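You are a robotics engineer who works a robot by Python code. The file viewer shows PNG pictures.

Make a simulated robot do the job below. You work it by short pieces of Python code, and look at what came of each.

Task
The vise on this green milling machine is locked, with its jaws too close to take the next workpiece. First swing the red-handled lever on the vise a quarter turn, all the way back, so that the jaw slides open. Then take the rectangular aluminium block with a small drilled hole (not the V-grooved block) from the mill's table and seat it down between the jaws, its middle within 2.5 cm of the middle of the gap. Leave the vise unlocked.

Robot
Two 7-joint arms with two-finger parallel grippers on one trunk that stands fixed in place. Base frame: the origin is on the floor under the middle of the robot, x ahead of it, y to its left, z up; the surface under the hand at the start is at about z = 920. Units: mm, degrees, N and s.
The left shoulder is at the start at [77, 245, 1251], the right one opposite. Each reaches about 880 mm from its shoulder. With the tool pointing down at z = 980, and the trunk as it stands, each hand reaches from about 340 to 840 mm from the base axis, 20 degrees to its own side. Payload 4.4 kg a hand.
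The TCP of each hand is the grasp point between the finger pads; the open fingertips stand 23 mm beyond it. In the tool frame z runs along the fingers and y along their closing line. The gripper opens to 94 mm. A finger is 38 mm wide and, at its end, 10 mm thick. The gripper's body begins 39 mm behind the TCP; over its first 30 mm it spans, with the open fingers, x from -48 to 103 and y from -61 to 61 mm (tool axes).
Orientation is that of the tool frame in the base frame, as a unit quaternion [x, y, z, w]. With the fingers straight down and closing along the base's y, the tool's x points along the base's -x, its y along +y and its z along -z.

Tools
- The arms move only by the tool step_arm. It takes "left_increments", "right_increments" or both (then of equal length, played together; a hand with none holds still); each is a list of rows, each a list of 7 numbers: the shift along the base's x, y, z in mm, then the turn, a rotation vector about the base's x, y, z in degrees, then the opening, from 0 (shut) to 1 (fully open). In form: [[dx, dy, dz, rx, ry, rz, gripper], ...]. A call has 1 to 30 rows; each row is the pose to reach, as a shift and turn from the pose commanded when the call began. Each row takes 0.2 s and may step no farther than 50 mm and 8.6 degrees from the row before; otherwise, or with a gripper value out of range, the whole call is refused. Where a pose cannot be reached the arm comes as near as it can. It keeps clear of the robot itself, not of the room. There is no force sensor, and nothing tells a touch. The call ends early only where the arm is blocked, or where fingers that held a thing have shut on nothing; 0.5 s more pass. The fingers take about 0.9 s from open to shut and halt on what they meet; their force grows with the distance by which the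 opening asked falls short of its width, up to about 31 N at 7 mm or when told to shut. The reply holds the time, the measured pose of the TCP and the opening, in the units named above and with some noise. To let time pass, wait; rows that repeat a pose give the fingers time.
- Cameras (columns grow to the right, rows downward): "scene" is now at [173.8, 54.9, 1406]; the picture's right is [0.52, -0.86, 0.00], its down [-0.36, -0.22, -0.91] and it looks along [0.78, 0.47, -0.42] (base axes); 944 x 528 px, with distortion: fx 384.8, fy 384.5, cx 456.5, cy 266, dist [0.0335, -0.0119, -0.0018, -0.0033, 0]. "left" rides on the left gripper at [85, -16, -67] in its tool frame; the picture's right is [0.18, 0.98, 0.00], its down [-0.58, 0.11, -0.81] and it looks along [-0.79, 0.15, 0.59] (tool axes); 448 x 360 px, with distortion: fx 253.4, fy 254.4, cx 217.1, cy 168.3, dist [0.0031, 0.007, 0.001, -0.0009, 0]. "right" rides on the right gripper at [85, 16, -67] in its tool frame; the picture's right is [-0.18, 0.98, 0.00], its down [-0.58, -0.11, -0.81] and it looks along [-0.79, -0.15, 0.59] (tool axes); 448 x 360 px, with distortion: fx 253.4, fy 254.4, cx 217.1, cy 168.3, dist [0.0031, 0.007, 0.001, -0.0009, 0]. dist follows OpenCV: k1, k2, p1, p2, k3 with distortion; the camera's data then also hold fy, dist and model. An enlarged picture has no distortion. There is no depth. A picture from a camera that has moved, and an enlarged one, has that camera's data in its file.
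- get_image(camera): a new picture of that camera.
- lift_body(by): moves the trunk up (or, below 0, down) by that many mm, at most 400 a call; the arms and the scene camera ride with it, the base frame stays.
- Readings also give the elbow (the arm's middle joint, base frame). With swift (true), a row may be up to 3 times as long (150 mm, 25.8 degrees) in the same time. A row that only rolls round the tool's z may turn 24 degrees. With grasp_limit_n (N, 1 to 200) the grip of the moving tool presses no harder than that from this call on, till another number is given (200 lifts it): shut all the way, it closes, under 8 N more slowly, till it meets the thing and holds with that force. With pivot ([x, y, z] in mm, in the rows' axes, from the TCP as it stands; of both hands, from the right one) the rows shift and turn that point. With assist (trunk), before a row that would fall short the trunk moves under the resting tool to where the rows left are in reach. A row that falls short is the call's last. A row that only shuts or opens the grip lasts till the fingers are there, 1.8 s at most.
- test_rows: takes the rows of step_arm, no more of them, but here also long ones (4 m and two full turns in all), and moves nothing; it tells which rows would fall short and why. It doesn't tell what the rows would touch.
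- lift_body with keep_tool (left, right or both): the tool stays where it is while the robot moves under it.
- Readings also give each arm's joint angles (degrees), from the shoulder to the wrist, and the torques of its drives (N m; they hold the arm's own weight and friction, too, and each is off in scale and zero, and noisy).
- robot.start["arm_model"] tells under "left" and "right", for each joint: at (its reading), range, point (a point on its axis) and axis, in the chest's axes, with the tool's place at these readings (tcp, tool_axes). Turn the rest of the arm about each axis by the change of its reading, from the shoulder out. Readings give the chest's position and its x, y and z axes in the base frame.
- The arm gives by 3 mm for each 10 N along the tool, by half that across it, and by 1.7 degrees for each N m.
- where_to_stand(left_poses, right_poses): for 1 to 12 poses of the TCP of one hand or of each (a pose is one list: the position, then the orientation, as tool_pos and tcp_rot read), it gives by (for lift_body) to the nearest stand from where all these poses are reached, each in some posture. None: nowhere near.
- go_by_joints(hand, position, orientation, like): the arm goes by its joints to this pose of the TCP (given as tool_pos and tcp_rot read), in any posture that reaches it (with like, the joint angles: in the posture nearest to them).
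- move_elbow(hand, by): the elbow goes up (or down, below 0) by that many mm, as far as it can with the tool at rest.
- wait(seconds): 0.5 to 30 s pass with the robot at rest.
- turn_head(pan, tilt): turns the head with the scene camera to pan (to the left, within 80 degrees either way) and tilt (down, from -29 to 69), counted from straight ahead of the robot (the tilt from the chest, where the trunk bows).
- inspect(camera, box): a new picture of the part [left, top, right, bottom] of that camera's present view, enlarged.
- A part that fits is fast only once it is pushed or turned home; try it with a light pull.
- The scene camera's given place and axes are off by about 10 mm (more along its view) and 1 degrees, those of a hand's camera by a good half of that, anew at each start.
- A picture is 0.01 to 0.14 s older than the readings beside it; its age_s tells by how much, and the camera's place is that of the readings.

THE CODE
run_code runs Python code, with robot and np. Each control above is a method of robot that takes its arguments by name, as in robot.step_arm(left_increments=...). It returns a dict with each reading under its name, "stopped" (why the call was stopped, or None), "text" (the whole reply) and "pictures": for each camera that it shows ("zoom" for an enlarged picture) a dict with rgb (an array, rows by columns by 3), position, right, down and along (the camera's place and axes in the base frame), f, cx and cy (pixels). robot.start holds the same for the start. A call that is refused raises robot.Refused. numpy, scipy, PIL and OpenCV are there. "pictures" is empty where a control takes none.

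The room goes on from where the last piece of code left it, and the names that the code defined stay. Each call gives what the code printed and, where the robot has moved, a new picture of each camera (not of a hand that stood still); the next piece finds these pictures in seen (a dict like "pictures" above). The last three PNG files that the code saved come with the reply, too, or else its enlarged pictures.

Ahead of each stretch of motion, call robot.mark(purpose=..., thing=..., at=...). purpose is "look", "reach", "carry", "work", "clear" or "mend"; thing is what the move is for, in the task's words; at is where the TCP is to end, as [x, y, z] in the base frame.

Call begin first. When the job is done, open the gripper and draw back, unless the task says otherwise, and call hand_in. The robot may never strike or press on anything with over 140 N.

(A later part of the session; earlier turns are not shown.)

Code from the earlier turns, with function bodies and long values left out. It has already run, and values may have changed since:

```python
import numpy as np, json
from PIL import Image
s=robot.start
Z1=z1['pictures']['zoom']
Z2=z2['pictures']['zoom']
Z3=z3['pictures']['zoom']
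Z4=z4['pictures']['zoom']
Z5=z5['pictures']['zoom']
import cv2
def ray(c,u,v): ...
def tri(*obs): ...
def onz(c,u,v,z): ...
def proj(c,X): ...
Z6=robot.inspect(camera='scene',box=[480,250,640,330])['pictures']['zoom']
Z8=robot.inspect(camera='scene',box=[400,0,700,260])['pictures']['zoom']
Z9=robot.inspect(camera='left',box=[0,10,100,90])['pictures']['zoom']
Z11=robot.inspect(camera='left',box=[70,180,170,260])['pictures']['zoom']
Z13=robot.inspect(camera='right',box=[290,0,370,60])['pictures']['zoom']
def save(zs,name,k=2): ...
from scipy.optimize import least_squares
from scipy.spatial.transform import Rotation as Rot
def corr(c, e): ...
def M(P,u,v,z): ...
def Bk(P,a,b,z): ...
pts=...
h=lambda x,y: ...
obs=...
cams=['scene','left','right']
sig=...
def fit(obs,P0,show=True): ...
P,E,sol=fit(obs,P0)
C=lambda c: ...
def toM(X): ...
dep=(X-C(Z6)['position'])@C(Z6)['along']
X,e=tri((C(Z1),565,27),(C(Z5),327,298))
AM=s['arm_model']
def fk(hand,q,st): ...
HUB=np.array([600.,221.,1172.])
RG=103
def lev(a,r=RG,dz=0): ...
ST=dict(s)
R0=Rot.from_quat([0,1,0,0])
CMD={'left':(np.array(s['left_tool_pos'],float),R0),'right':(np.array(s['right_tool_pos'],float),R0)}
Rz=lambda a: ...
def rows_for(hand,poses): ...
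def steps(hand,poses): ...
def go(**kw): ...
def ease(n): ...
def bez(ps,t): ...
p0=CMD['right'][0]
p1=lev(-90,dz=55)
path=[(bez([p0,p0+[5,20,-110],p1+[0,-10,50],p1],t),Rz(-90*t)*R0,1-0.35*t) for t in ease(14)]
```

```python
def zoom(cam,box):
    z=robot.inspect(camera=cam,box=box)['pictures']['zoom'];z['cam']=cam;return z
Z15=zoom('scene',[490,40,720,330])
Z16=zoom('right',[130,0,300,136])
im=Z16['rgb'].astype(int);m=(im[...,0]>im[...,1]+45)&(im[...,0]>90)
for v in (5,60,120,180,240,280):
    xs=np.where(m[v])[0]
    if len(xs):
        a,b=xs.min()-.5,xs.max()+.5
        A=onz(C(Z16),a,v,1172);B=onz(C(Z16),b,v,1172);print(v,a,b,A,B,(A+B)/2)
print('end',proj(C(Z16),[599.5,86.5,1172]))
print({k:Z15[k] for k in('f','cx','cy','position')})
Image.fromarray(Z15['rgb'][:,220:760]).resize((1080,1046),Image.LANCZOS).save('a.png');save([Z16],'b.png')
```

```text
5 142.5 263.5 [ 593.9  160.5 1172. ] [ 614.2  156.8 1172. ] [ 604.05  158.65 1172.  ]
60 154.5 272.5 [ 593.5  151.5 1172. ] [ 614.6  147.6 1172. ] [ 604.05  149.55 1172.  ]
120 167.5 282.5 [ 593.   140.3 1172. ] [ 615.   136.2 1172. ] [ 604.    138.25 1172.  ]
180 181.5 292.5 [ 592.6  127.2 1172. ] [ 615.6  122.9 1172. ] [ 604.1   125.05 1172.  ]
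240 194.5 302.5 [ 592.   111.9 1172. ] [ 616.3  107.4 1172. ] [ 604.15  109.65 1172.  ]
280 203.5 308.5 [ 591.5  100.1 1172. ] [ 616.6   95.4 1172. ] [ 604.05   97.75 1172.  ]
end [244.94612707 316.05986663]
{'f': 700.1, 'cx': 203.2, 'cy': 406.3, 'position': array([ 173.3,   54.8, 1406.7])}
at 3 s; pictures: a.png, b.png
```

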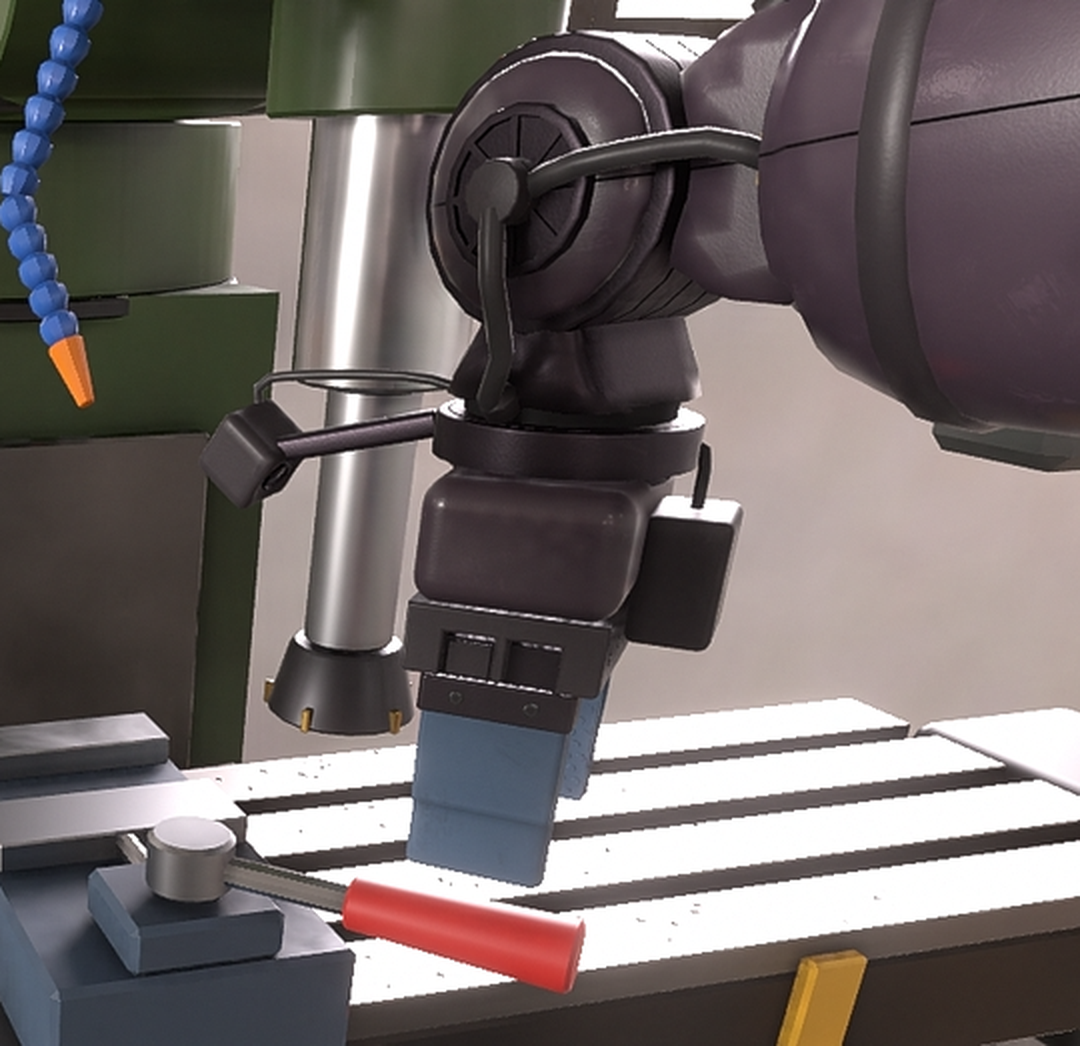

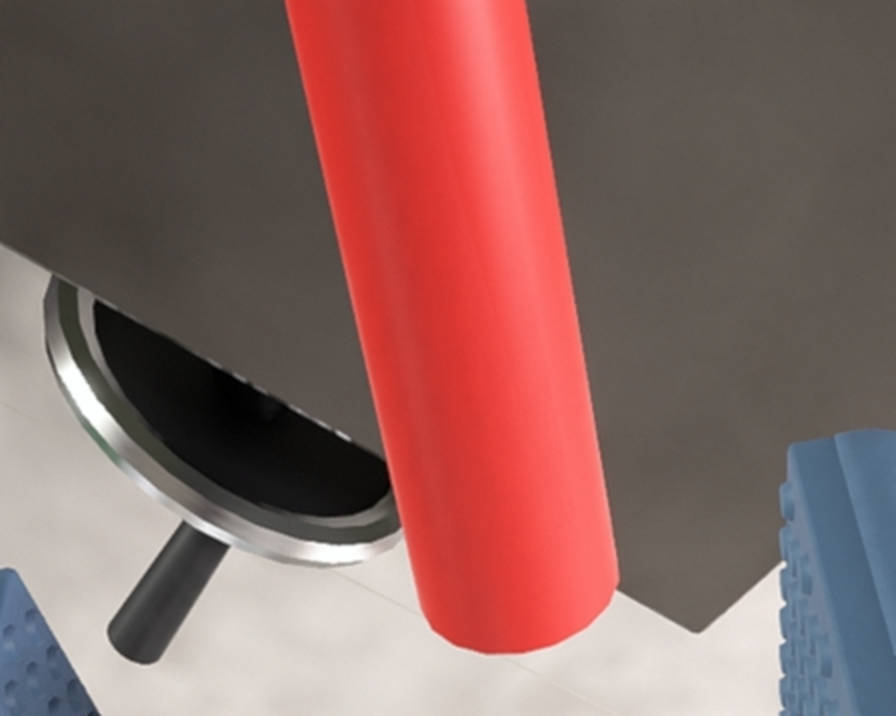

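```python
Z17=zoom('right',[85,95,185,175]);Z18=zoom('right',[250,75,350,155])
Z19=zoom('left',[20,55,140,151]);Z20=zoom('left',[280,95,400,191])
save([Z17,Z18],'a.png');save([Z19,Z20],'b.png')
def toolpt(st,hand,v): return np.array(st[hand+'_tool_pos'])+Rot.from_quat(st[hand+'_tcp_rot']).apply(v)
for z,hand,sg,off in ((Z17,'right',-1,0),(Z18,'right',1,896),(Z19,'left',-1,0),(Z20,'left',1,896)):
    g=ST[hand+'_finger_gap']/2
    for x in (19,-19):
        X=toolpt(ST,hand,[x,sg*g,23]);print(hand,sg,x,(proj(z,X)*2+[off,0]).round(),(proj(C(z),X)*2+[off,0]).round())
for x in (19,-19):
    X=toolpt(ST,'right',[x,-40.5,23]);print(X,((proj(Z15,X)-[220,0])*2).round(),((proj(C(Z15),X)-[220,0])*2).round())
```

```text
right -1 19 [504.  43.] [514.  33.]
right -1 -19 [761. 528.] [758. 496.]
right 1 19 [1185.   21.] [1117.   19.]
right 1 -19 [1173.  583.] [1120.  552.]
left -1 19 [683. 112.] [631.  72.]
left -1 -19 [762. 599.] [728. 598.]
left 1 19 [1249.   71.] [1320.   56.]
left 1 -19 [988. 458.] [1028.  466.]
[ 558.79352155  136.04013308 1202.99352155] [397. 904.] [398. 885.]
[ 559.00851103   98.04134943 1203.20851103] [529. 935.] [527. 915.]
at 3 s; pictures: a.png, b.png
```

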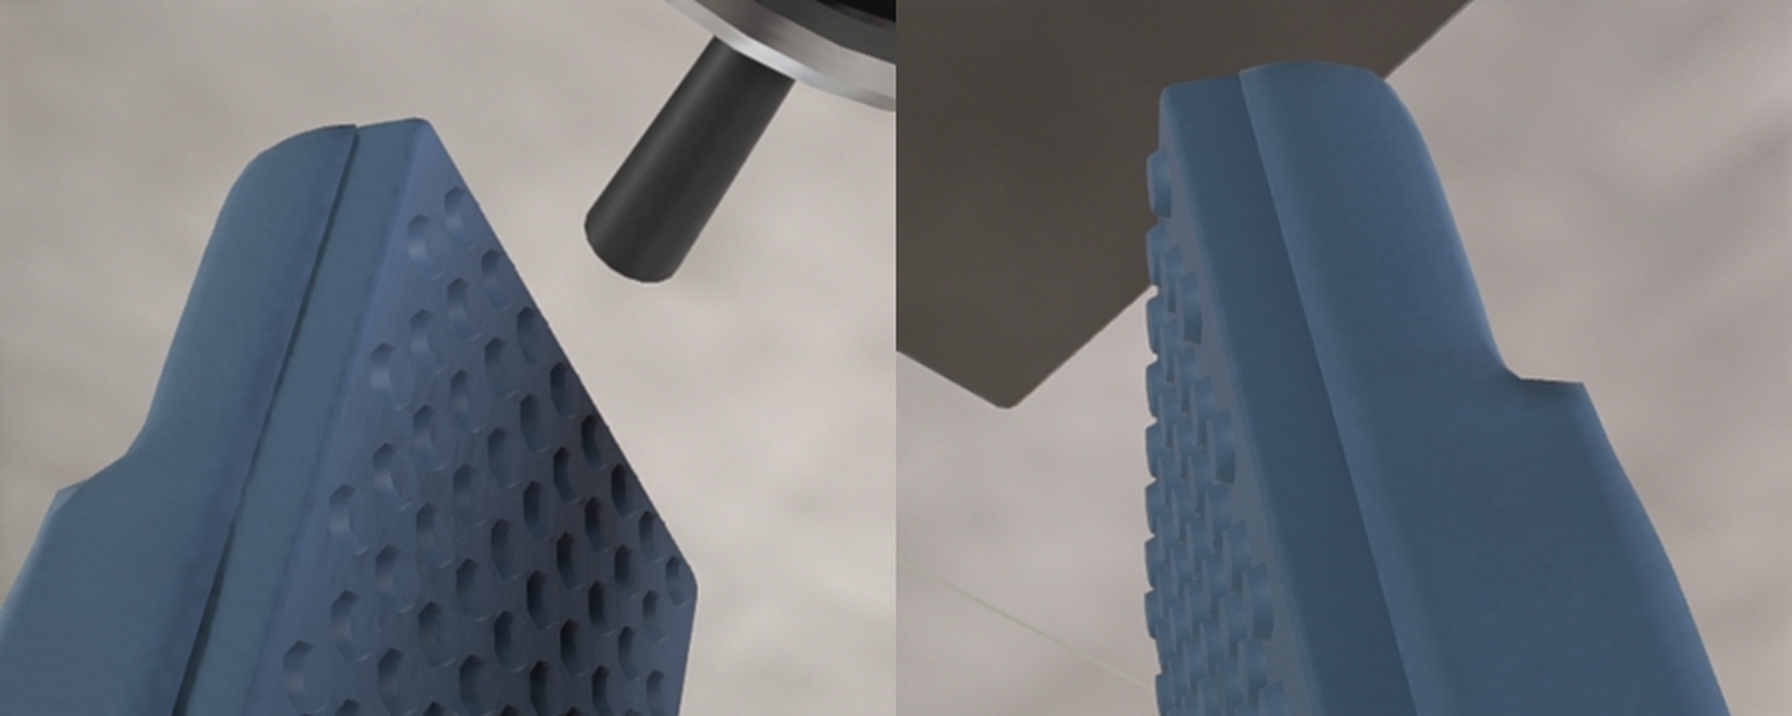

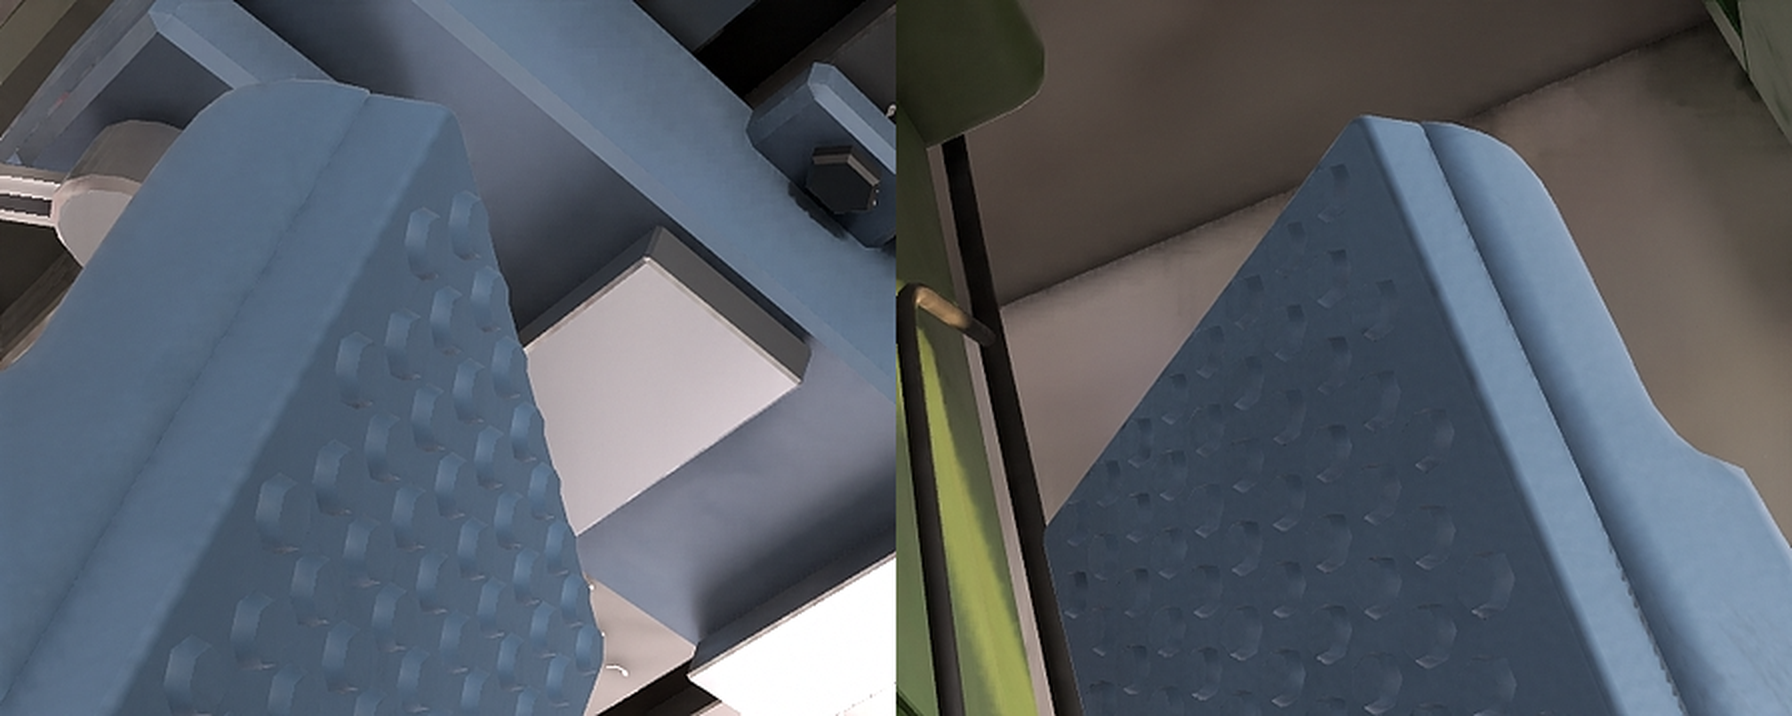

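```python
S1=dict(ST)
PR=dict(seen['right']);PR['cam']='right';PL=dict(s['pictures']['left']);PL['cam']='left';PR0=dict(s['pictures']['right']);PR0['cam']='right'
def fing(st,hand,sg,sx,out=0): return lambda P:toolpt(st,hand,[sx*P['fw'],sg*(st[hand+'_finger_gap']/2+P['fy']+out),P['fz']])
def screw(st,hand,sg,k): return lambda P:toolpt(st,hand,[P['sx'],sg*P[k],P['sz']])
obs2=list(obs);g2=lambda x,y:(x/2-.25,y/2-.25)
def add(c,fn,u,v,sg):
    n='p%d'%len(pts);pts[n]=fn;obs2.append((c,n,u,v,sg))
add(Z17,fing(S1,'right',-1,1),*g2(428,114),3);add(Z17,fing(S1,'right',-1,-1),*g2(698,580),3);add(Z18,fing(S1,'right',1,1),*h(1163,87),3)
add(Z19,fing(S1,'left',-1,1),*g2(455,103),3);add(Z19,fing(S1,'left',-1,-1),*g2(606,655),5);add(Z20,fing(S1,'left',1,1),*h(1359,111),3);add(Z20,fing(S1,'left',1,-1),*h(1043,530),3)
add(PR0,fing(s,'right',-1,1),97,113,1.2);add(PR0,fing(s,'right',-1,-1),135,163,1.2);add(Z5,fing(s,'right',1,1),116,212,3)
for c,st,hand,L in ((PR,S1,'right',[(-1,'sb',31,281),(-1,'sa',98,276),(1,'sa',284,266),(1,'sb',374,261)]),(PL,s,'left',[(-1,'sa',99,312),(1,'sa',346,319),(1,'sb',433,321)])):
    for sg,k,u,v in L:add(c,screw(st,hand,sg,k),u,v,1.2)
add(Z15,fing(S1,'right',-1,1,7),424.5,429,3);add(Z15,fing(S1,'right',-1,-1,7),491.5,443.5,3)
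def hub(P,z): return M(P,0,P['hv'],z)
def onlev(k): return lambda P:hub(P,P['hz'])+P[k]*np.array([np.cos(np.radians(P['la'])),np.sin(np.radians(P['la'])),0])
add(Z6,lambda P:hub(P,P['hzt']),226,149,2)
add(Z6,onlev('r0'),287,213,4);add(Z9,onlev('r0'),122,320,3)
add(Z6,onlev('r1'),483,260,4);add(Z4,onlev('r1'),7,162,2)
add(Z6,onlev('r2'),852,350,3)
add(Z16,onlev('r3'),203,5,1.5);add(Z16,onlev('r4'),256,280,1.5)
P1=dict(P);P1.update(fw=19,fy=.8,fz=23,sx=25,sz=-45,sa=20,sb=40,hv=-159,hz=1172,hzt=1182,la=-90,r0=18,r1=60,r2=135,r3=62,r4=123)
prior={'fw':(18.7,.6),'fy':(.8,.6),'fz':(22.5,1)}
def fit(obs,P0,show=True):
    names=list(P0)
    def unpack(x):
        return dict(zip(names,x[:len(names)])),{c:x[len(names)+6*i:len(names)+6*i+6] for i,c in enumerate(cams)}
    def res(x):
        P,E=unpack(x);r=[];cc={}
        for o in obs:
            c,n,u,v=o[:4];sg=o[4] if len(o)>4 else max(1.0,c['f']/1300)
            if id(c) not in cc: cc[id(c)]=corr(c,E[c['cam']])
            r+=list((proj(cc[id(c)],pts[n](P))-[u,v])/sg)
        for c in cams:r+=list(E[c]/sig[c])
        for k,(m,sd) in prior.items():r.append((P[k]-m)/sd)
        return np.array(r)
    s=least_squares(res,np.r_[[P0[n] for n in names],np.zeros(18)],x_scale='jac')
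    P,E=unpack(s.x);sd=np.sqrt(np.diag(np.linalg.pinv(s.jac.T@s.jac)))
    if show:
        print(', '.join(f'{n} {P[n]:.1f}±{sd[i]:.1f}' for i,n in enumerate(names)));print({c:E[c].round(2) for c in cams});print('rms',np.sqrt(np.mean(s.fun**2)).round(2),'big',[(obs[i//2][1],round(float(s.fun[i]),1)) for i in range(2*len(obs)) if abs(s.fun[i])>2.2])
    return P,E,s
P,E,sol=fit(obs2,P1)
print('hub',hub(P,P['hz']))
```

```text
x0 718.7±1.0, y0 338.3±0.8, th -44.7±0.1, w 54.6±0.2, tf 34.3±0.5, g 50.9±0.4, tm 41.8±0.3, zj 1141.3±1.5, zb 1129.5±1.5, bx 535.0±0.9, by 460.9±0.8, bth -44.9±0.3, L 80.0±0.3, W 49.4±0.4, zt 1107.9±1.7, ztab 1077.4±1.7, fw 18.8±0.2, fy 1.2±0.3, fz 21.4±0.9, sx 25.0±0.7, sz -50.3±1.0, sa 22.4±0.4, sb 41.1±0.7, hv -162.2±1.0, hz 1162.1±1.4, hzt 1173.7±1.4, la -89.8±0.4, r0 16.7±0.9, r1 59.5±0.9, r2 134.4±0.8, r3 68.8±1.0, r4 131.0±1.3
{'scene': array([ 3.42,  9.27, -1.87, -0.17, -0.73,  0.35]), 'left': array([ 2.21, -4.55, 15.21, -0.09,  0.07, -0.03]), 'right': array([ 2.56, -2.  , -0.08, -0.21,  0.2 ,  0.19])}
rms 1.0 big [('p20', -2.3), ('p27', 4.7), ('p27', 2.8), ('p28', 2.9), ('p29', 3.0), ('p29', 4.0)]
hub [ 604.55122791  223.05640886 1162.10227467]
at 3 s; pictures: none, as the robot has not moved
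```

```python
HUB=np.array([604.5,223.,1166.])
p0=CMD['right'][0];p1=lev(-89.8);Rg=Rz(-89.8)*R0
path=[(bez([p0,p1+[0,0,30],p1],t),Rg,0.65) for t in ease(5)]+[(p1,Rg,0.0)]
robot.mark(purpose='reach',thing='red-handled lever',at=[float(x) for x in p1])
r=go(right=path)
```

```text
t: 5.6
left_tool_pos: [401.6, 452.4, 1434.8]
left_tcp_rot: [0.0, 1.0, 0.0, 0.0]
left_finger_gap: 93.9
left_joint angles: [16.3, 125.3, 13.9, 98.7, 130.5, -106.8, 20.7]
left_joint torques: [8.4, 15.2, 7.28, -4.99, -0.02, -0.02, 0.09]
left_elbow: [87.2, 544.5, 1477.7]
right_tool_pos: [603.3, 119.7, 1166.5]
right_tcp_rot: [0.705, 0.709, -0.002, 0.0]
right_finger_gap: 23.2
right_joint angles: [113.2, 20.7, -94.1, 70.5, -64.8, 77.9, -22.7]
right_joint torques: [29.25, 9.55, 7.41, -4.46, 0.26, -0.08, 0.01]
right_elbow: [449.0, -183.7, 1389.0]
right joints allow a turn about the tool's z of: [190.0, -150.0]
trunk travel left (down, up): [-261.0, 127.0]
chest position: [50.3, -0.1, 1253.6]
chest axes: [[0.9969, 0.0, -0.0784], [0.0, 1.0, 0.0], [0.0784, 0.0, 0.9969]]
head pan, tilt: [31.2, 25.0]
stopped: None
at 6 s; pictures: scene, right
```

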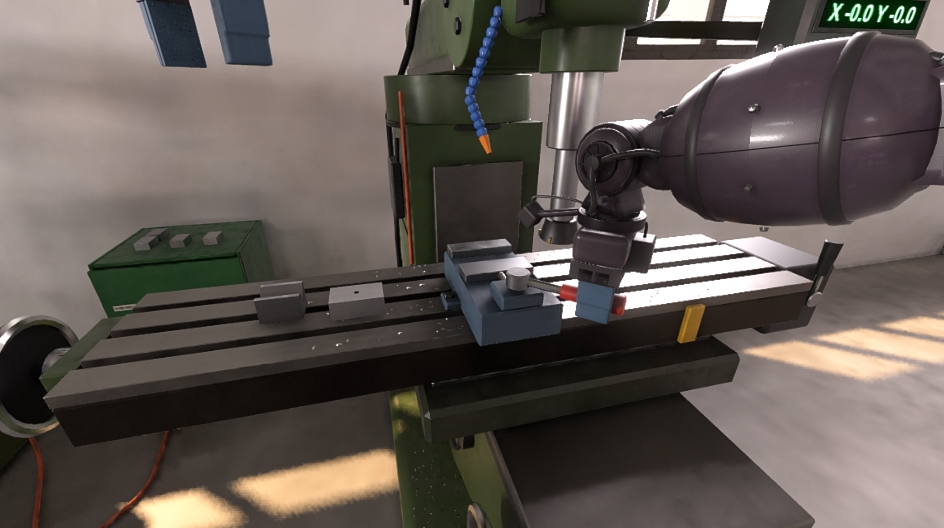

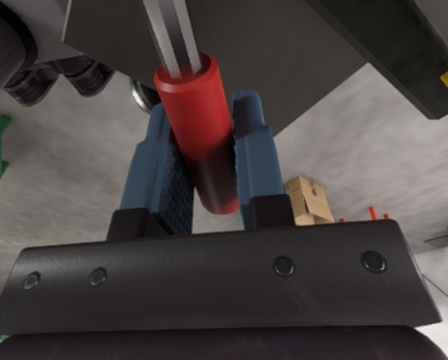

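```python
def levpose(a,g=0.0,dz=0): return (lev(a,dz=dz),Rz(a)*R0,g)
def ang(): 
    d=np.array(ST['right_tool_pos'])-HUB;return (np.degrees(np.arctan2(d[1],d[0]))+360)%360-360,np.hypot(d[0],d[1])
robot.mark(purpose='work',thing='red-handled lever',at=[float(x) for x in lev(-180)])
r=go(right=[levpose(a) for a in (-92,-96)])
print(ang())
if r['stopped'] is None and ang()[0]<-94.3:
    r=go(right=[levpose(-96-84.3*t) for t in ease(16)]);print(ang())
```

```text
t: 6.5
left_tool_pos: [404.2, 452.4, 1434.8]
left_tcp_rot: [0.0, 1.0, 0.0, -0.001]
left_finger_gap: 93.9
left_joint angles: [16.6, 125.3, 14.0, 98.5, 130.5, -107.0, 20.7]
left_joint torques: [8.58, 15.05, 7.38, -4.86, 0.0, -0.05, 0.1]
left_elbow: [89.5, 545.8, 1473.1]
right_tool_pos: [597.6, 121.0, 1167.4]
right_tcp_rot: [0.737, 0.676, 0.002, 0.001]
right_finger_gap: 23.2
right_joint angles: [114.8, 21.5, -95.6, 72.8, -63.4, 76.0, -16.3]
right_joint torques: [27.79, 6.22, 8.49, -0.85, 2.15, 1.39, 0.55]
right_elbow: [445.6, -186.7, 1397.2]
right joints allow a turn about the tool's z of: [180.0, -160.0]
trunk travel left (down, up): [-261.0, 127.0]
chest position: [51.8, 0.7, 1251.9]
chest axes: [[0.9966, 0.0, -0.0821], [0.0, 1.0, -0.0002], [0.0821, 0.0002, 0.9966]]
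head pan, tilt: [31.2, 25.0]
stopped: None
(np.float64(-93.869994960506), np.float64(102.23311596542482))
at 7 s; pictures: scene, right
```

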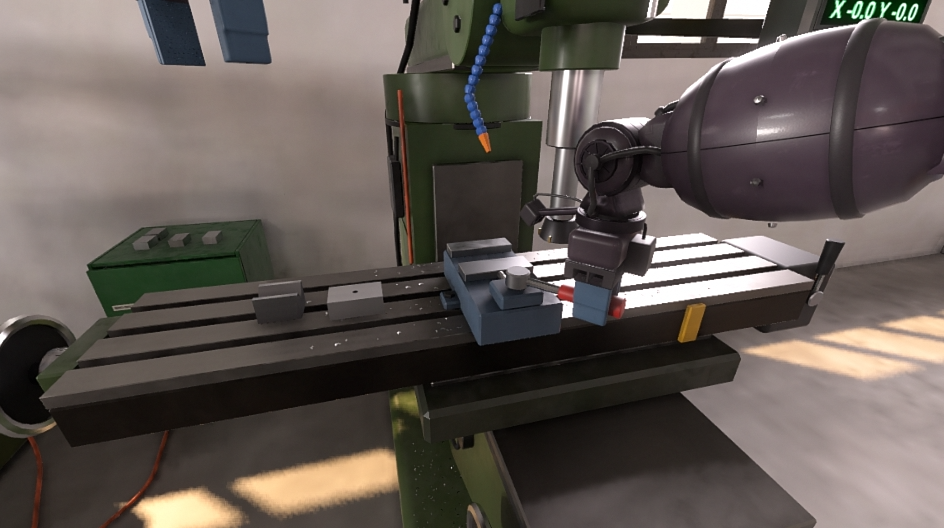

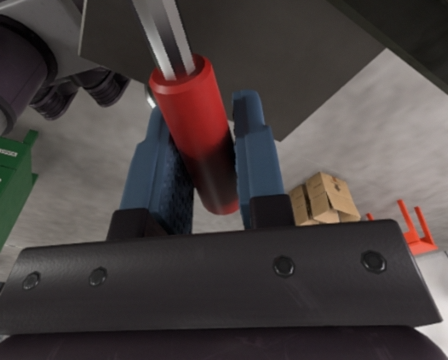

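```python
Z21=zoom('scene',[480,250,640,330])
def mark_img(z,X,name,k=1):
    im=cv2.resize(np.ascontiguousarray(z['rgb']),None,fx=k,fy=k,interpolation=cv2.INTER_CUBIC)
    for x in X:
        u,v=(proj(C(z),x)+.5)*k-.5;cv2.drawMarker(im,(int(round(u)),int(round(v))),(0,255,0),cv2.MARKER_CROSS,9,1)
    Image.fromarray(im).save(name)
mark_img(Z21,[hub(P,P['hzt'])]+[lev(a,r=134.4,dz=-3.9) for a in(-89.8,-92,-94,-96)]+[pts['mFR'](P),pts['mBR'](P)],'a.png')
def wrench(hand,st,st0):
    q=np.array(st[hand+'_joint angles']);J=np.zeros((6,7));p,R,_=fk(hand,q,st)
    for i in range(7):
        d=q.copy();d[i]+=.01;p2,R2,_=fk(hand,d,st);J[:3,i]=(p2-p)/1000/np.radians(.01);J[3:,i]=(Rot.from_matrix(R2)*Rot.from_matrix(R).inv()).as_rotvec()/np.radians(.01)
    return np.linalg.lstsq(J.T,np.array(st[hand+'_joint torques'])-st0[hand+'_joint torques'],rcond=None)[0].round(1)
print(wrench('right',ST,S1))
```

```text
[-8.2  3.1 -1.8 -0.9  1.4 -0.4]
at 7 s; pictures: a.png
```

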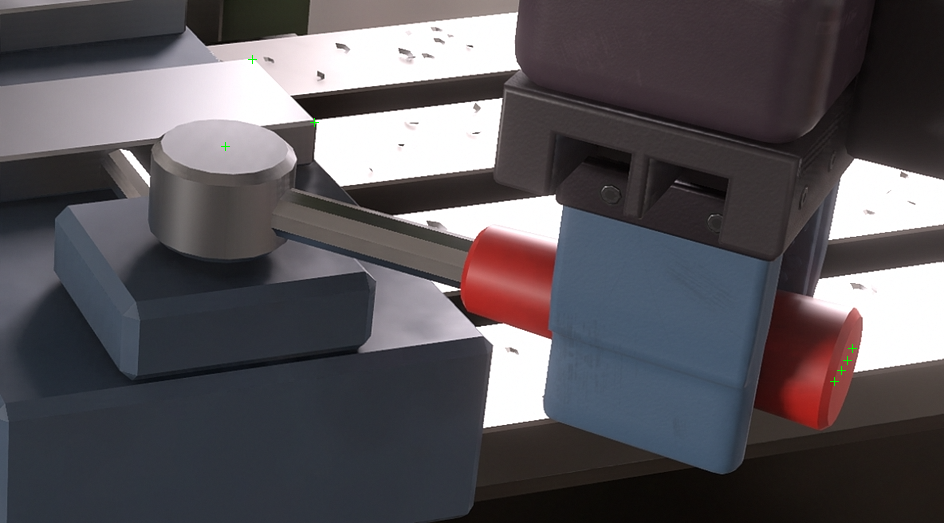

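```python
r=go(right=[levpose(a) for a in (-99.5,-104)])
print(ang(),wrench('right',ST,S1))
if r['stopped'] is None and ang()[0]<-100.7:
    r=go(right=[levpose(-104-76.5*t) for t in ease(15)]);print(ang(),wrench('right',ST,S1))
```

```text
t: 7.4
left_tool_pos: [404.2, 452.2, 1434.7]
left_tcp_rot: [0.0, 1.0, 0.0, -0.001]
left_finger_gap: 93.9
left_joint angles: [16.6, 125.3, 14.0, 98.6, 130.5, -107.0, 20.7]
left_joint torques: [8.33, 14.98, 7.11, -4.49, -0.03, 0.0, 0.09]
left_elbow: [88.1, 545.5, 1476.5]
right_tool_pos: [586.0, 122.2, 1166.4]
right_tcp_rot: [0.781, 0.625, 0.004, 0.0]
right_finger_gap: 23.3
right_joint angles: [115.9, 22.0, -96.4, 75.6, -62.9, 74.6, -6.7]
right_joint torques: [28.6, 5.81, 8.55, -0.44, 2.44, 1.08, 0.76]
right_elbow: [442.7, -188.0, 1405.0]
right joints allow a turn about the tool's z of: [180.0, -170.0]
trunk travel left (down, up): [-261.0, 127.0]
chest position: [51.8, 0.5, 1252.0]
chest axes: [[0.9966, 0.0, -0.082], [0.0, 1.0, -0.0001], [0.082, 0.0001, 0.9966]]
head pan, tilt: [31.2, 25.0]
stopped: None
(np.float64(-100.399855965445), np.float64(102.48360844544848)) [-10.7   3.2  -1.5  -0.9   0.8  -0.7]
at 7 s; pictures: scene, right
```

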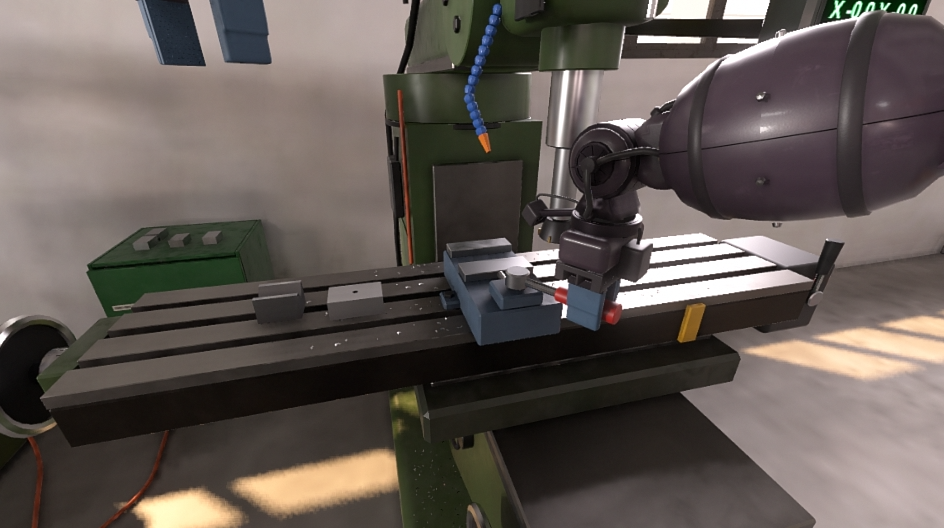

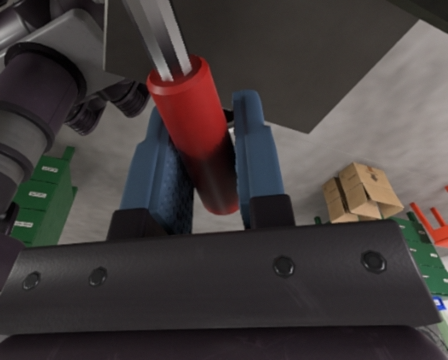

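```python
r=go(right=[levpose(-104-78*t) for t in ease(16)]);print(ang(),wrench('right',ST,S1))
```

```text
t: 11.5
left_tool_pos: [400.8, 451.8, 1435.3]
left_tcp_rot: [0.0, 1.0, 0.001, 0.0]
left_finger_gap: 93.9
left_joint angles: [16.5, 125.3, 14.0, 98.6, 130.5, -106.9, 20.7]
left_joint torques: [8.56, 14.6, 7.01, -5.01, 0.0, 0.01, 0.11]
left_elbow: [87.0, 542.2, 1479.0]
right_tool_pos: [501.2, 222.5, 1166.1]
right_tcp_rot: [1.0, -0.015, 0.0, 0.002]
right_finger_gap: 23.3
right_joint angles: [117.2, 9.7, -89.3, 72.9, -65.4, 77.6, 84.3]
right_joint torques: [27.54, 7.98, 10.64, -5.64, 0.3, -1.83, 0.01]
right_elbow: [425.7, -111.7, 1387.4]
right joints allow a turn about the tool's z of: [30.0, -260.0]
trunk travel left (down, up): [-261.0, 127.0]
chest position: [51.7, -1.2, 1252.5]
chest axes: [[0.9968, 0.0, -0.0794], [0.0001, 1.0, 0.001], [0.0794, -0.001, 0.9968]]
head pan, tilt: [31.2, 25.0]
stopped: None
(np.float64(-179.72267506256895), np.float64(103.30121006067645)) [ 5.1 12.2 -3.2  0.5  1.9  0.4]
at 11 s; pictures: scene, right
```

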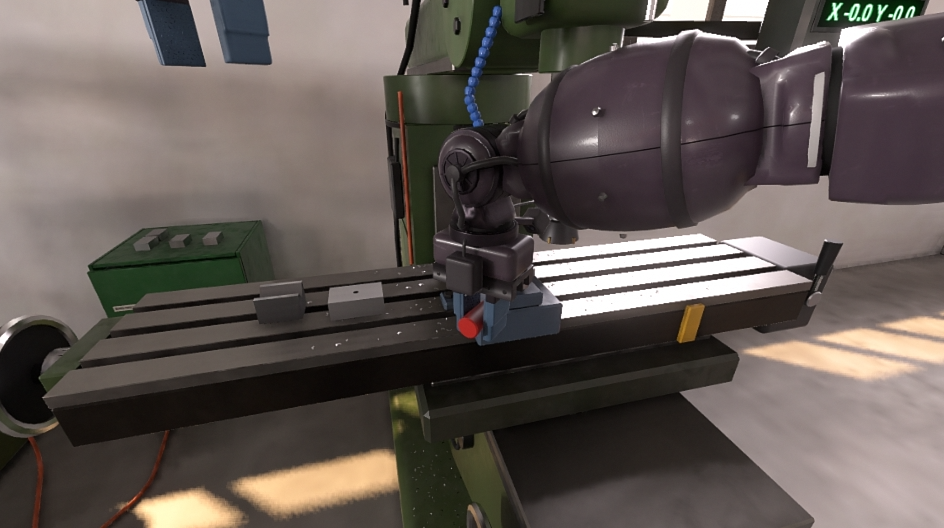

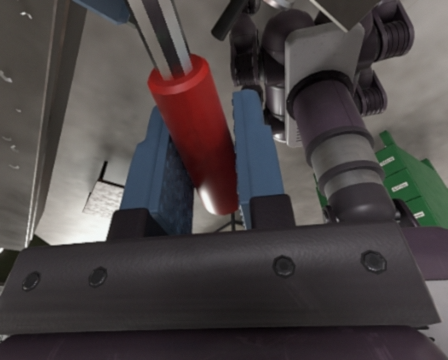

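```python
Z22=zoom('scene',[420,270,560,350])
mark_img(Z22,[lev(a,r=134.4,dz=-3.9) for a in(-176,-178,-180,-182)],'a.png')
Z23=zoom('left',[0,0,180,144])
mark_img(Z23,[pts[k](P) for k in('mFL','mBL','fFL','fBL','fFR')]+[lev(-179.8,r=r_,dz=-3.9) for r_ in(20,40,60,80)],'b.png',2)
```

```text
at 11 s; pictures: a.png, b.png
```

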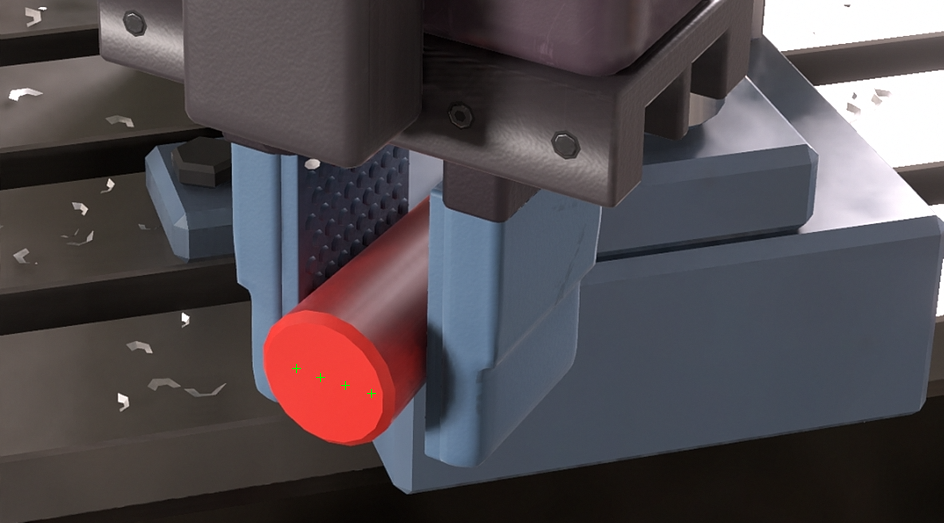

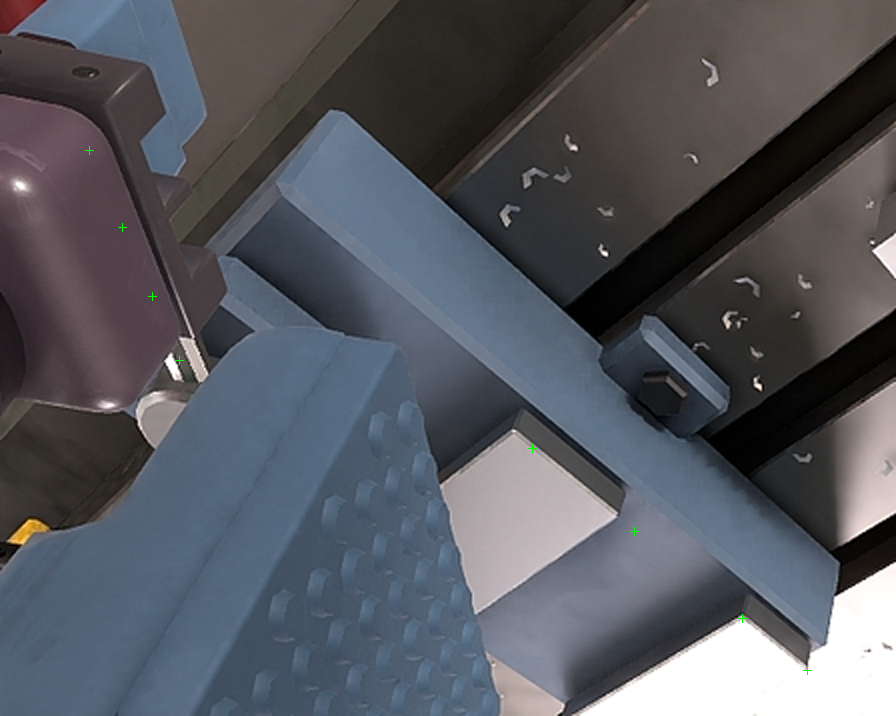

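```python
pa=lev(-180);pe=np.array([470.,0.,1280.])
path=[(pa,Rz(-180)*R0,0.6)]+[(bez([pa,pa+[0,0,70],pa+[0,0,114],pe],t),Rz(-180+20*t*t)*R0,0.6) for t in (lambda t:t*t*(3-2*t))(np.arange(1,14)/13)]
print(steps('right',path));print(np.array([p for p,_,_ in path]).round())
tr=robot.test_rows(right_increments=rows_for('right',path))['text'];print(tr)
if 'every row' in tr:
    robot.mark(purpose='clear',thing='red-handled lever',at=[float(x) for x in pe])
    r=go(right=path)
```

```text
(np.float64(41.353131289641674), np.float64(3.0107551386433795))
[[ 502.  223. 1166.]
 [ 501.  223. 1170.]
 [ 501.  223. 1179.]
 [ 501.  222. 1193.]
 [ 501.  220. 1209.]
 [ 500.  215. 1226.]
 [ 499.  204. 1242.]
 [ 496.  184. 1256.]
 [ 492.  156. 1266.]
 [ 487.  120. 1273.]
 [ 481.   79. 1278.]
 [ 476.   40. 1279.]
 [ 472.   11. 1280.]
 [ 470.    0. 1280.]]
every row is in reach
t: 14.7
left_tool_pos: [402.2, 452.4, 1434.7]
left_tcp_rot: [0.0, 1.0, 0.0, 0.0]
left_finger_gap: 93.9
left_joint angles: [16.3, 125.3, 14.0, 98.7, 130.5, -106.7, 20.7]
left_joint torques: [8.3, 15.54, 7.22, -4.57, -0.07, -0.02, 0.06]
left_elbow: [89.4, 546.1, 1480.9]
right_tool_pos: [466.7, -0.6, 1279.2]
right_tcp_rot: [0.985, 0.174, 0.002, 0.002]
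right_finger_gap: 56.3
right_joint angles: [117.1, 47.3, -80.9, 108.9, -62.7, 85.3, 64.7]
right_joint torques: [23.56, 5.06, 7.81, -5.24, 0.12, -0.03, -0.14]
right_elbow: [408.4, -342.0, 1455.8]
right joints allow a turn about the tool's z of: [160.0, -240.0]
trunk travel left (down, up): [-261.0, 127.0]
chest position: [50.6, -0.8, 1252.7]
chest axes: [[0.9969, -0.0001, -0.0781], [0.0001, 1.0, 0.0], [0.0781, 0.0, 0.9969]]
head pan, tilt: [31.2, 25.0]
stopped: None
at 15 s; pictures: scene, right
```

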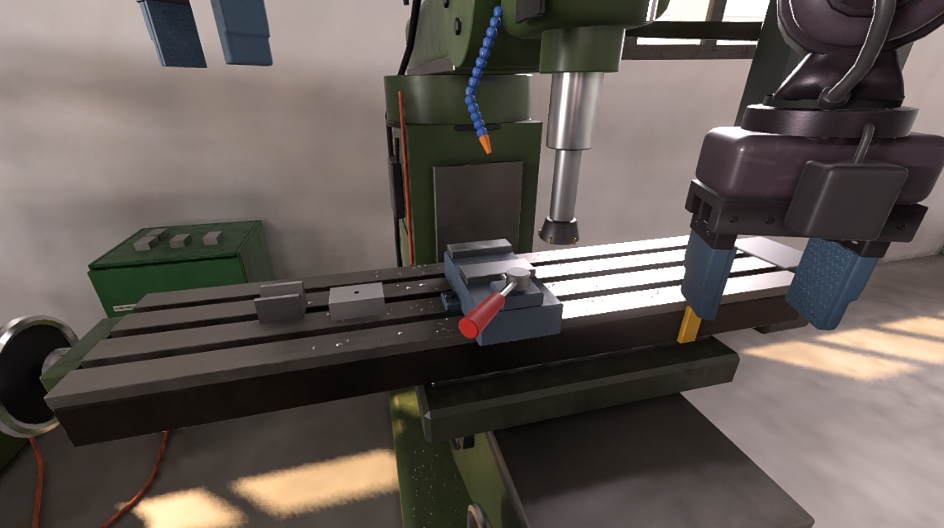

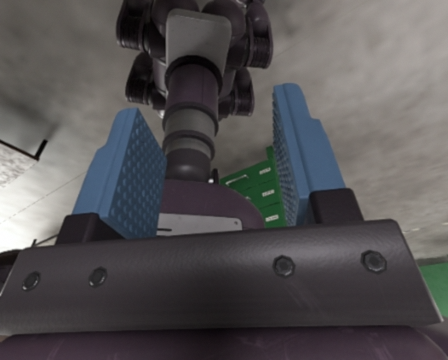

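```python
Z24=zoom('scene',[430,225,560,300]);Z25=zoom('scene',[420,270,560,350])
mark_img(Z24,[pts[k](P) for k in('mFL','mBL','fFL','fBL','fFR','mBR','mFR','fFLb','fFRb')],'a.png')
mark_img(Z25,[lev(a,r=134.4,dz=-3.9) for a in(-176,-178,-180,-182)],'b.png')
for n,o in [('nozzle',[(Z8,350,305),(Z11,170,135)]),('hose1',[(Z8,332,260),(Z11,205,222)]),('V3',[(Z2,307,238),(Z3,250,68)]),('spindle',[(Z1,565,27),(Z5,327,298)])]:
    X,e=tri(*[(C(c),u,v) for c,u,v in o]);print(n,X,toM(X),e)
print('block',toM([P['bx'],P['by'],P['zt']]))
def Rt(yaw,tilt): return Rz(yaw)*Rot.from_euler('y',-tilt,degrees=True)*R0
for tilt in (17,):
    Rb=Rt(45.2,tilt);print(Rb.as_matrix().round(2))
    bu,bv,_=toM([P['bx'],P['by'],0])
    way=[M(P,bu,bv-20,1170),M(P,bu,bv-4,1111),M(P,bu,bv-4,1200),M(P,-100,-33,1200),M(P,0,-33,1195),M(P,0,-33,1162),M(P,0,-45,1215),M(P,-150,-150,1260)]
    print(robot.test_rows(left_increments=rows_for('left',[(p,Rb,1) for p in way]))['text'])
```

```text
nozzle [ 729.1  334.  1300. ] [  10.4    4.2 1300. ] [0.2, 0.2]
hose1 [ 732.6  352.6 1331.3] [-2.0000e-01  1.9900e+01  1.3313e+03] [0.8, 0.8]
V3 [ 471.6  512.4 1117.6] [-298.1  -50.3 1117.6] [0.1, 0.1]
spindle [ 795.2  228.2 1192.7] [ 131.8  -24.4 1192.7] [0.2, 0.2]
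block [-216.8  -42.3 1107.9]
[[-0.67 -0.71  0.21]
 [-0.68  0.7   0.21]
 [-0.29  0.   -0.96]]
left hand would fall short: row 5, 6, 7, 8 (row 5: joint 1, 2 at its end (1 is at the shoulder); short by 63.0 mm and 0.0 degrees; another posture of the arm reaches the last pose; with assist the robot looks for a place from which the rows are in reach)
at 15 s; pictures: scene, a.png, b.png
```

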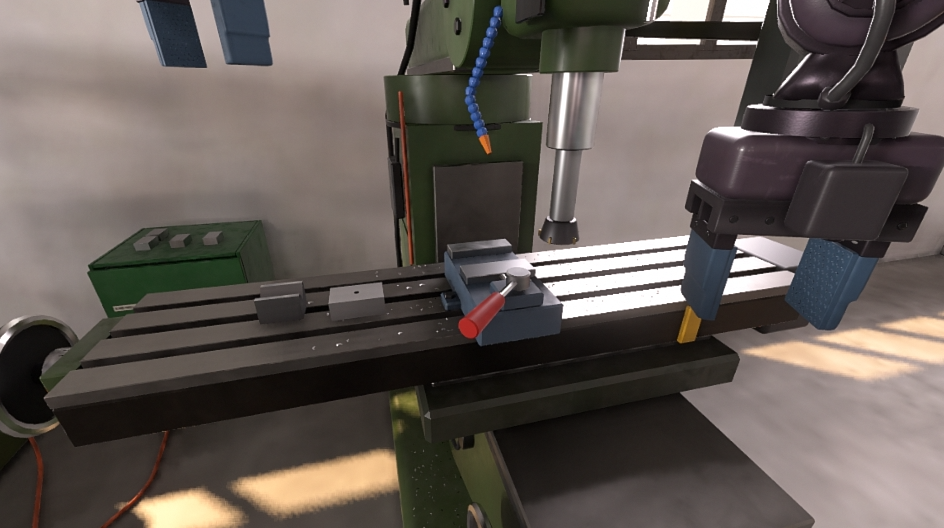

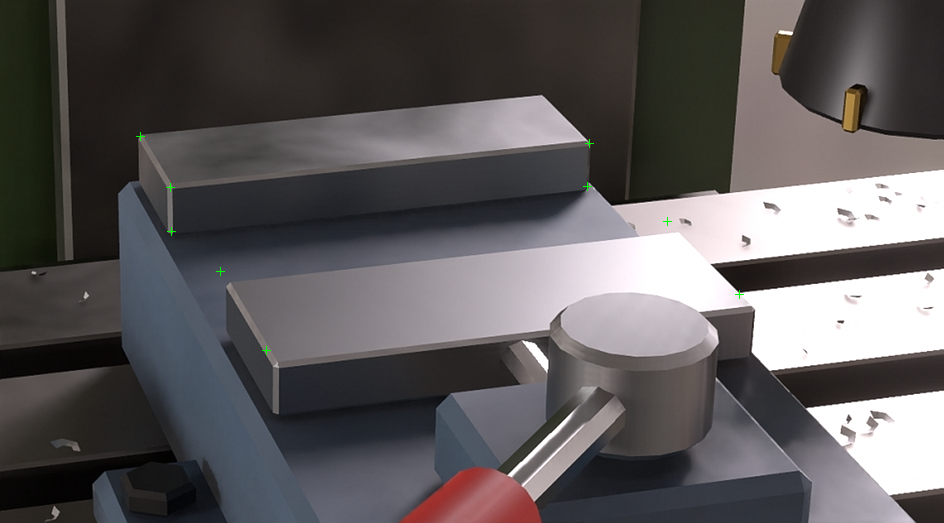

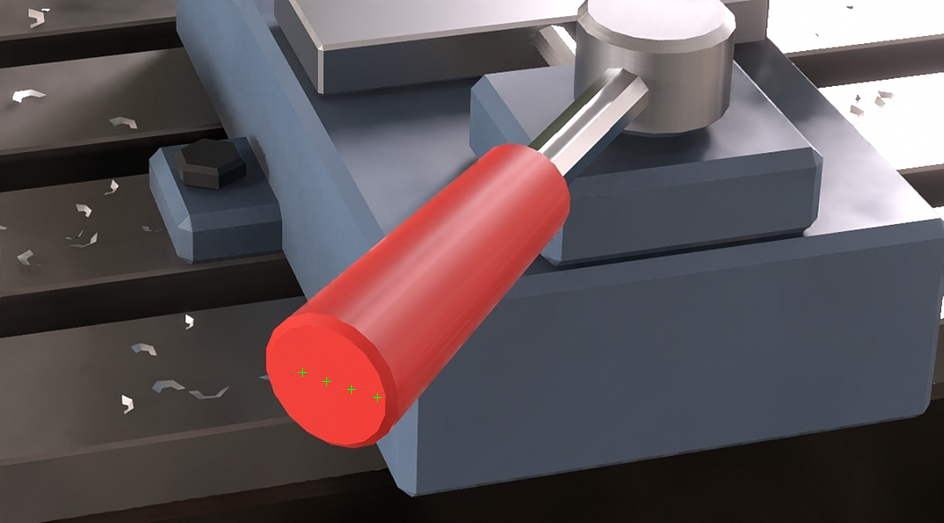

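```python
print([toM(onz(C(Z24),u,v,P['zj'])) for u,v in((227,284),(681,233),(754,306),(275,366),(170,186),(590,142))])
rng=np.array(AM['left']['range'])
def ik(p,R,q0,w=0.02,ez=None,hand='left'):
    rng=np.array(AM[hand]['range'])
    def f(q):
        pp,RR,J=fk(hand,q,ST)
        return np.r_[pp-p,3*(Rot.from_matrix(RR)*R.inv()).as_rotvec(degrees=True),w*(q-q0),[] if ez is None else [.3*(J[3][2]-ez)]]
    so=least_squares(f,np.clip(q0,rng[:,0]+2,rng[:,1]-2),bounds=(rng[:,0]+1,rng[:,1]-1))
    return so.x,np.linalg.norm(so.fun[:6])
np.set_printoptions(suppress=True,linewidth=160)
qs=np.array(ST['left_joint angles'])
for nm,q0 in (('same',qs),('normal',np.array([110,60,100,95,110,-70,40.])),('normal2',np.array([110,60,100,95,-70,70,-140.]))):
    for ez in (1450,1380,1300,1220):
        print(nm,ez)
        for p in (way[0],way[1],way[5]):
            q,e=ik(p,Rb,q0,ez=ez);print('  ',q.round(),round(e,1),fk('left',q,ST)[2][3].round())
```

```text
[array([ -54.6,  -58. , 1141.3]), array([  55.2,  -58.1, 1141.3]), array([  55.3,  -99.1, 1141.3]), array([ -54.7, -100.4, 1141.3]), array([-5.4500e+01,  5.0000e-01,  1.1413e+03]), array([5.5100e+01, 6.0000e-01, 1.1413e+03])]
same 1450
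   [-37. 129.  33. 110.  99. -62.  81.] 0.0 [ 189.  537. 1450.]
   [-44. 134.  29. 107.  98. -51.  82.] 0.0 [ 221.  520. 1450.]
   [-65. 146.  65.  90.  98. -57.  84.] 55.2 [ 303.  473. 1418.]
same 1380
   [-65. 123.  67. 109.  91. -72.  82.] 0.5 [ 184.  565. 1400.]
   [  99.   95. -105.  114.   83.  -67.   85.] 0.0 [ 209.  578. 1379.]
   [-65. 146.  65.  90.  99. -57.  84.] 55.2 [ 303.  473. 1418.]
same 1300
   [ 49.  92. -35. 115.  81. -91.  82.] 0.0 [ 196.  599. 1300.]
   [ 52.  92. -49. 113.  78. -81.  83.] 0.0 [ 200.  598. 1300.]
   [-65. 146.  64.  90.  99. -57.  84.] 55.2 [ 303.  473. 1418.]
same 1220
   [  36.   80.  -13.  114.   73. -105.   79.] 0.0 [ 211.  595. 1220.]
   [ 34.  81. -22. 112.  70. -95.  79.] 0.0 [ 202.  598. 1220.]
   [-65. 146.  64.  90.  99. -57.  84.] 55.3 [ 303.  473. 1418.]
normal 1450
   [130.   3. 132. 116.  81.  53. 140.] 0.0 [ 400.  101. 1450.]
   [128.  10. 142. 113.  84.  43. 137.] 0.0 [ 414.  143. 1450.]
   [128.  -3. 142.  89.  71.  52. 171.] 18.5 [ 400.   70. 1420.]
normal 1380
   [120.  -5. 120. 116.  89.  67. 138.] 0.0 [ 418.   77. 1380.]
   [119.  -0. 130. 113.  92.  57. 136.] 0.0 [ 430.  104. 1380.]
   [121.  -9. 129.  88.  79.  63. 171.] 12.9 [ 406.   48. 1369.]
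normal 1300
   [107. -10. 105. 116.  96.  81. 139.] 0.0 [ 431.   72. 1300.]
   [107.  -7. 116. 114. 100.  71. 138.] 0.0 [ 437.   85. 1300.]
   [110. -15. 110.  87.  90.  75. 171.] 10.4 [ 412.   38. 1300.]
normal 1220
   [ 93. -11.  89. 116. 103.  95. 141.] 0.0 [ 434.   86. 1220.]
   [ 94. -11. 100. 114. 106.  85. 141.] 0.0 [ 434.   86. 1220.]
   [ 98. -17.  91.  88. 102.  87. 171.] 13.4 [ 416.   47. 1234.]
normal2 1450
   [ 137.   10.  146.  107.   38.   40. -171.] 64.0 [ 380.  130. 1500.]
   [ 128.    9.  146.  103.   43.   39. -171.] 71.2 [ 413.  136. 1449.]
   [ 128.   -0.  146.   83.   55.   53. -171.] 9.6 [ 403.   83. 1428.]
normal2 1380
   [ 136.    9.  146.  107.   39.   40. -171.] 64.7 [ 383.  126. 1493.]
   [ 127.    8.  146.  103.   44.   38. -171.] 71.4 [ 415.  132. 1442.]
   [ 127.   -2.  143.   82.   58.   55. -171.] 12.7 [ 405.   75. 1413.]
normal2 1300
   [ 135.    8.  146.  107.   39.   39. -171.] 66.3 [ 386.  120. 1485.]
   [ 127.    7.  146.  103.   44.   38. -171.] 72.3 [ 418.  128. 1435.]
   [ 115.  -12.  120.   80.   74.   70. -171.] 26.4 [ 414.   47. 1333.]
normal2 1220
   [ 134.    7.  146.  107.   40.   39. -171.] 68.6 [ 389.  114. 1478.]
   [ 126.    6.  146.  103.   45.   37. -171.] 73.8 [ 419.  124. 1428.]
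   [  83.  -12.   65.   81.  114.  103. -171.] 20.6 [ 425.   95. 1165.]
at 15 s; pictures: none, as the robot has not moved
```

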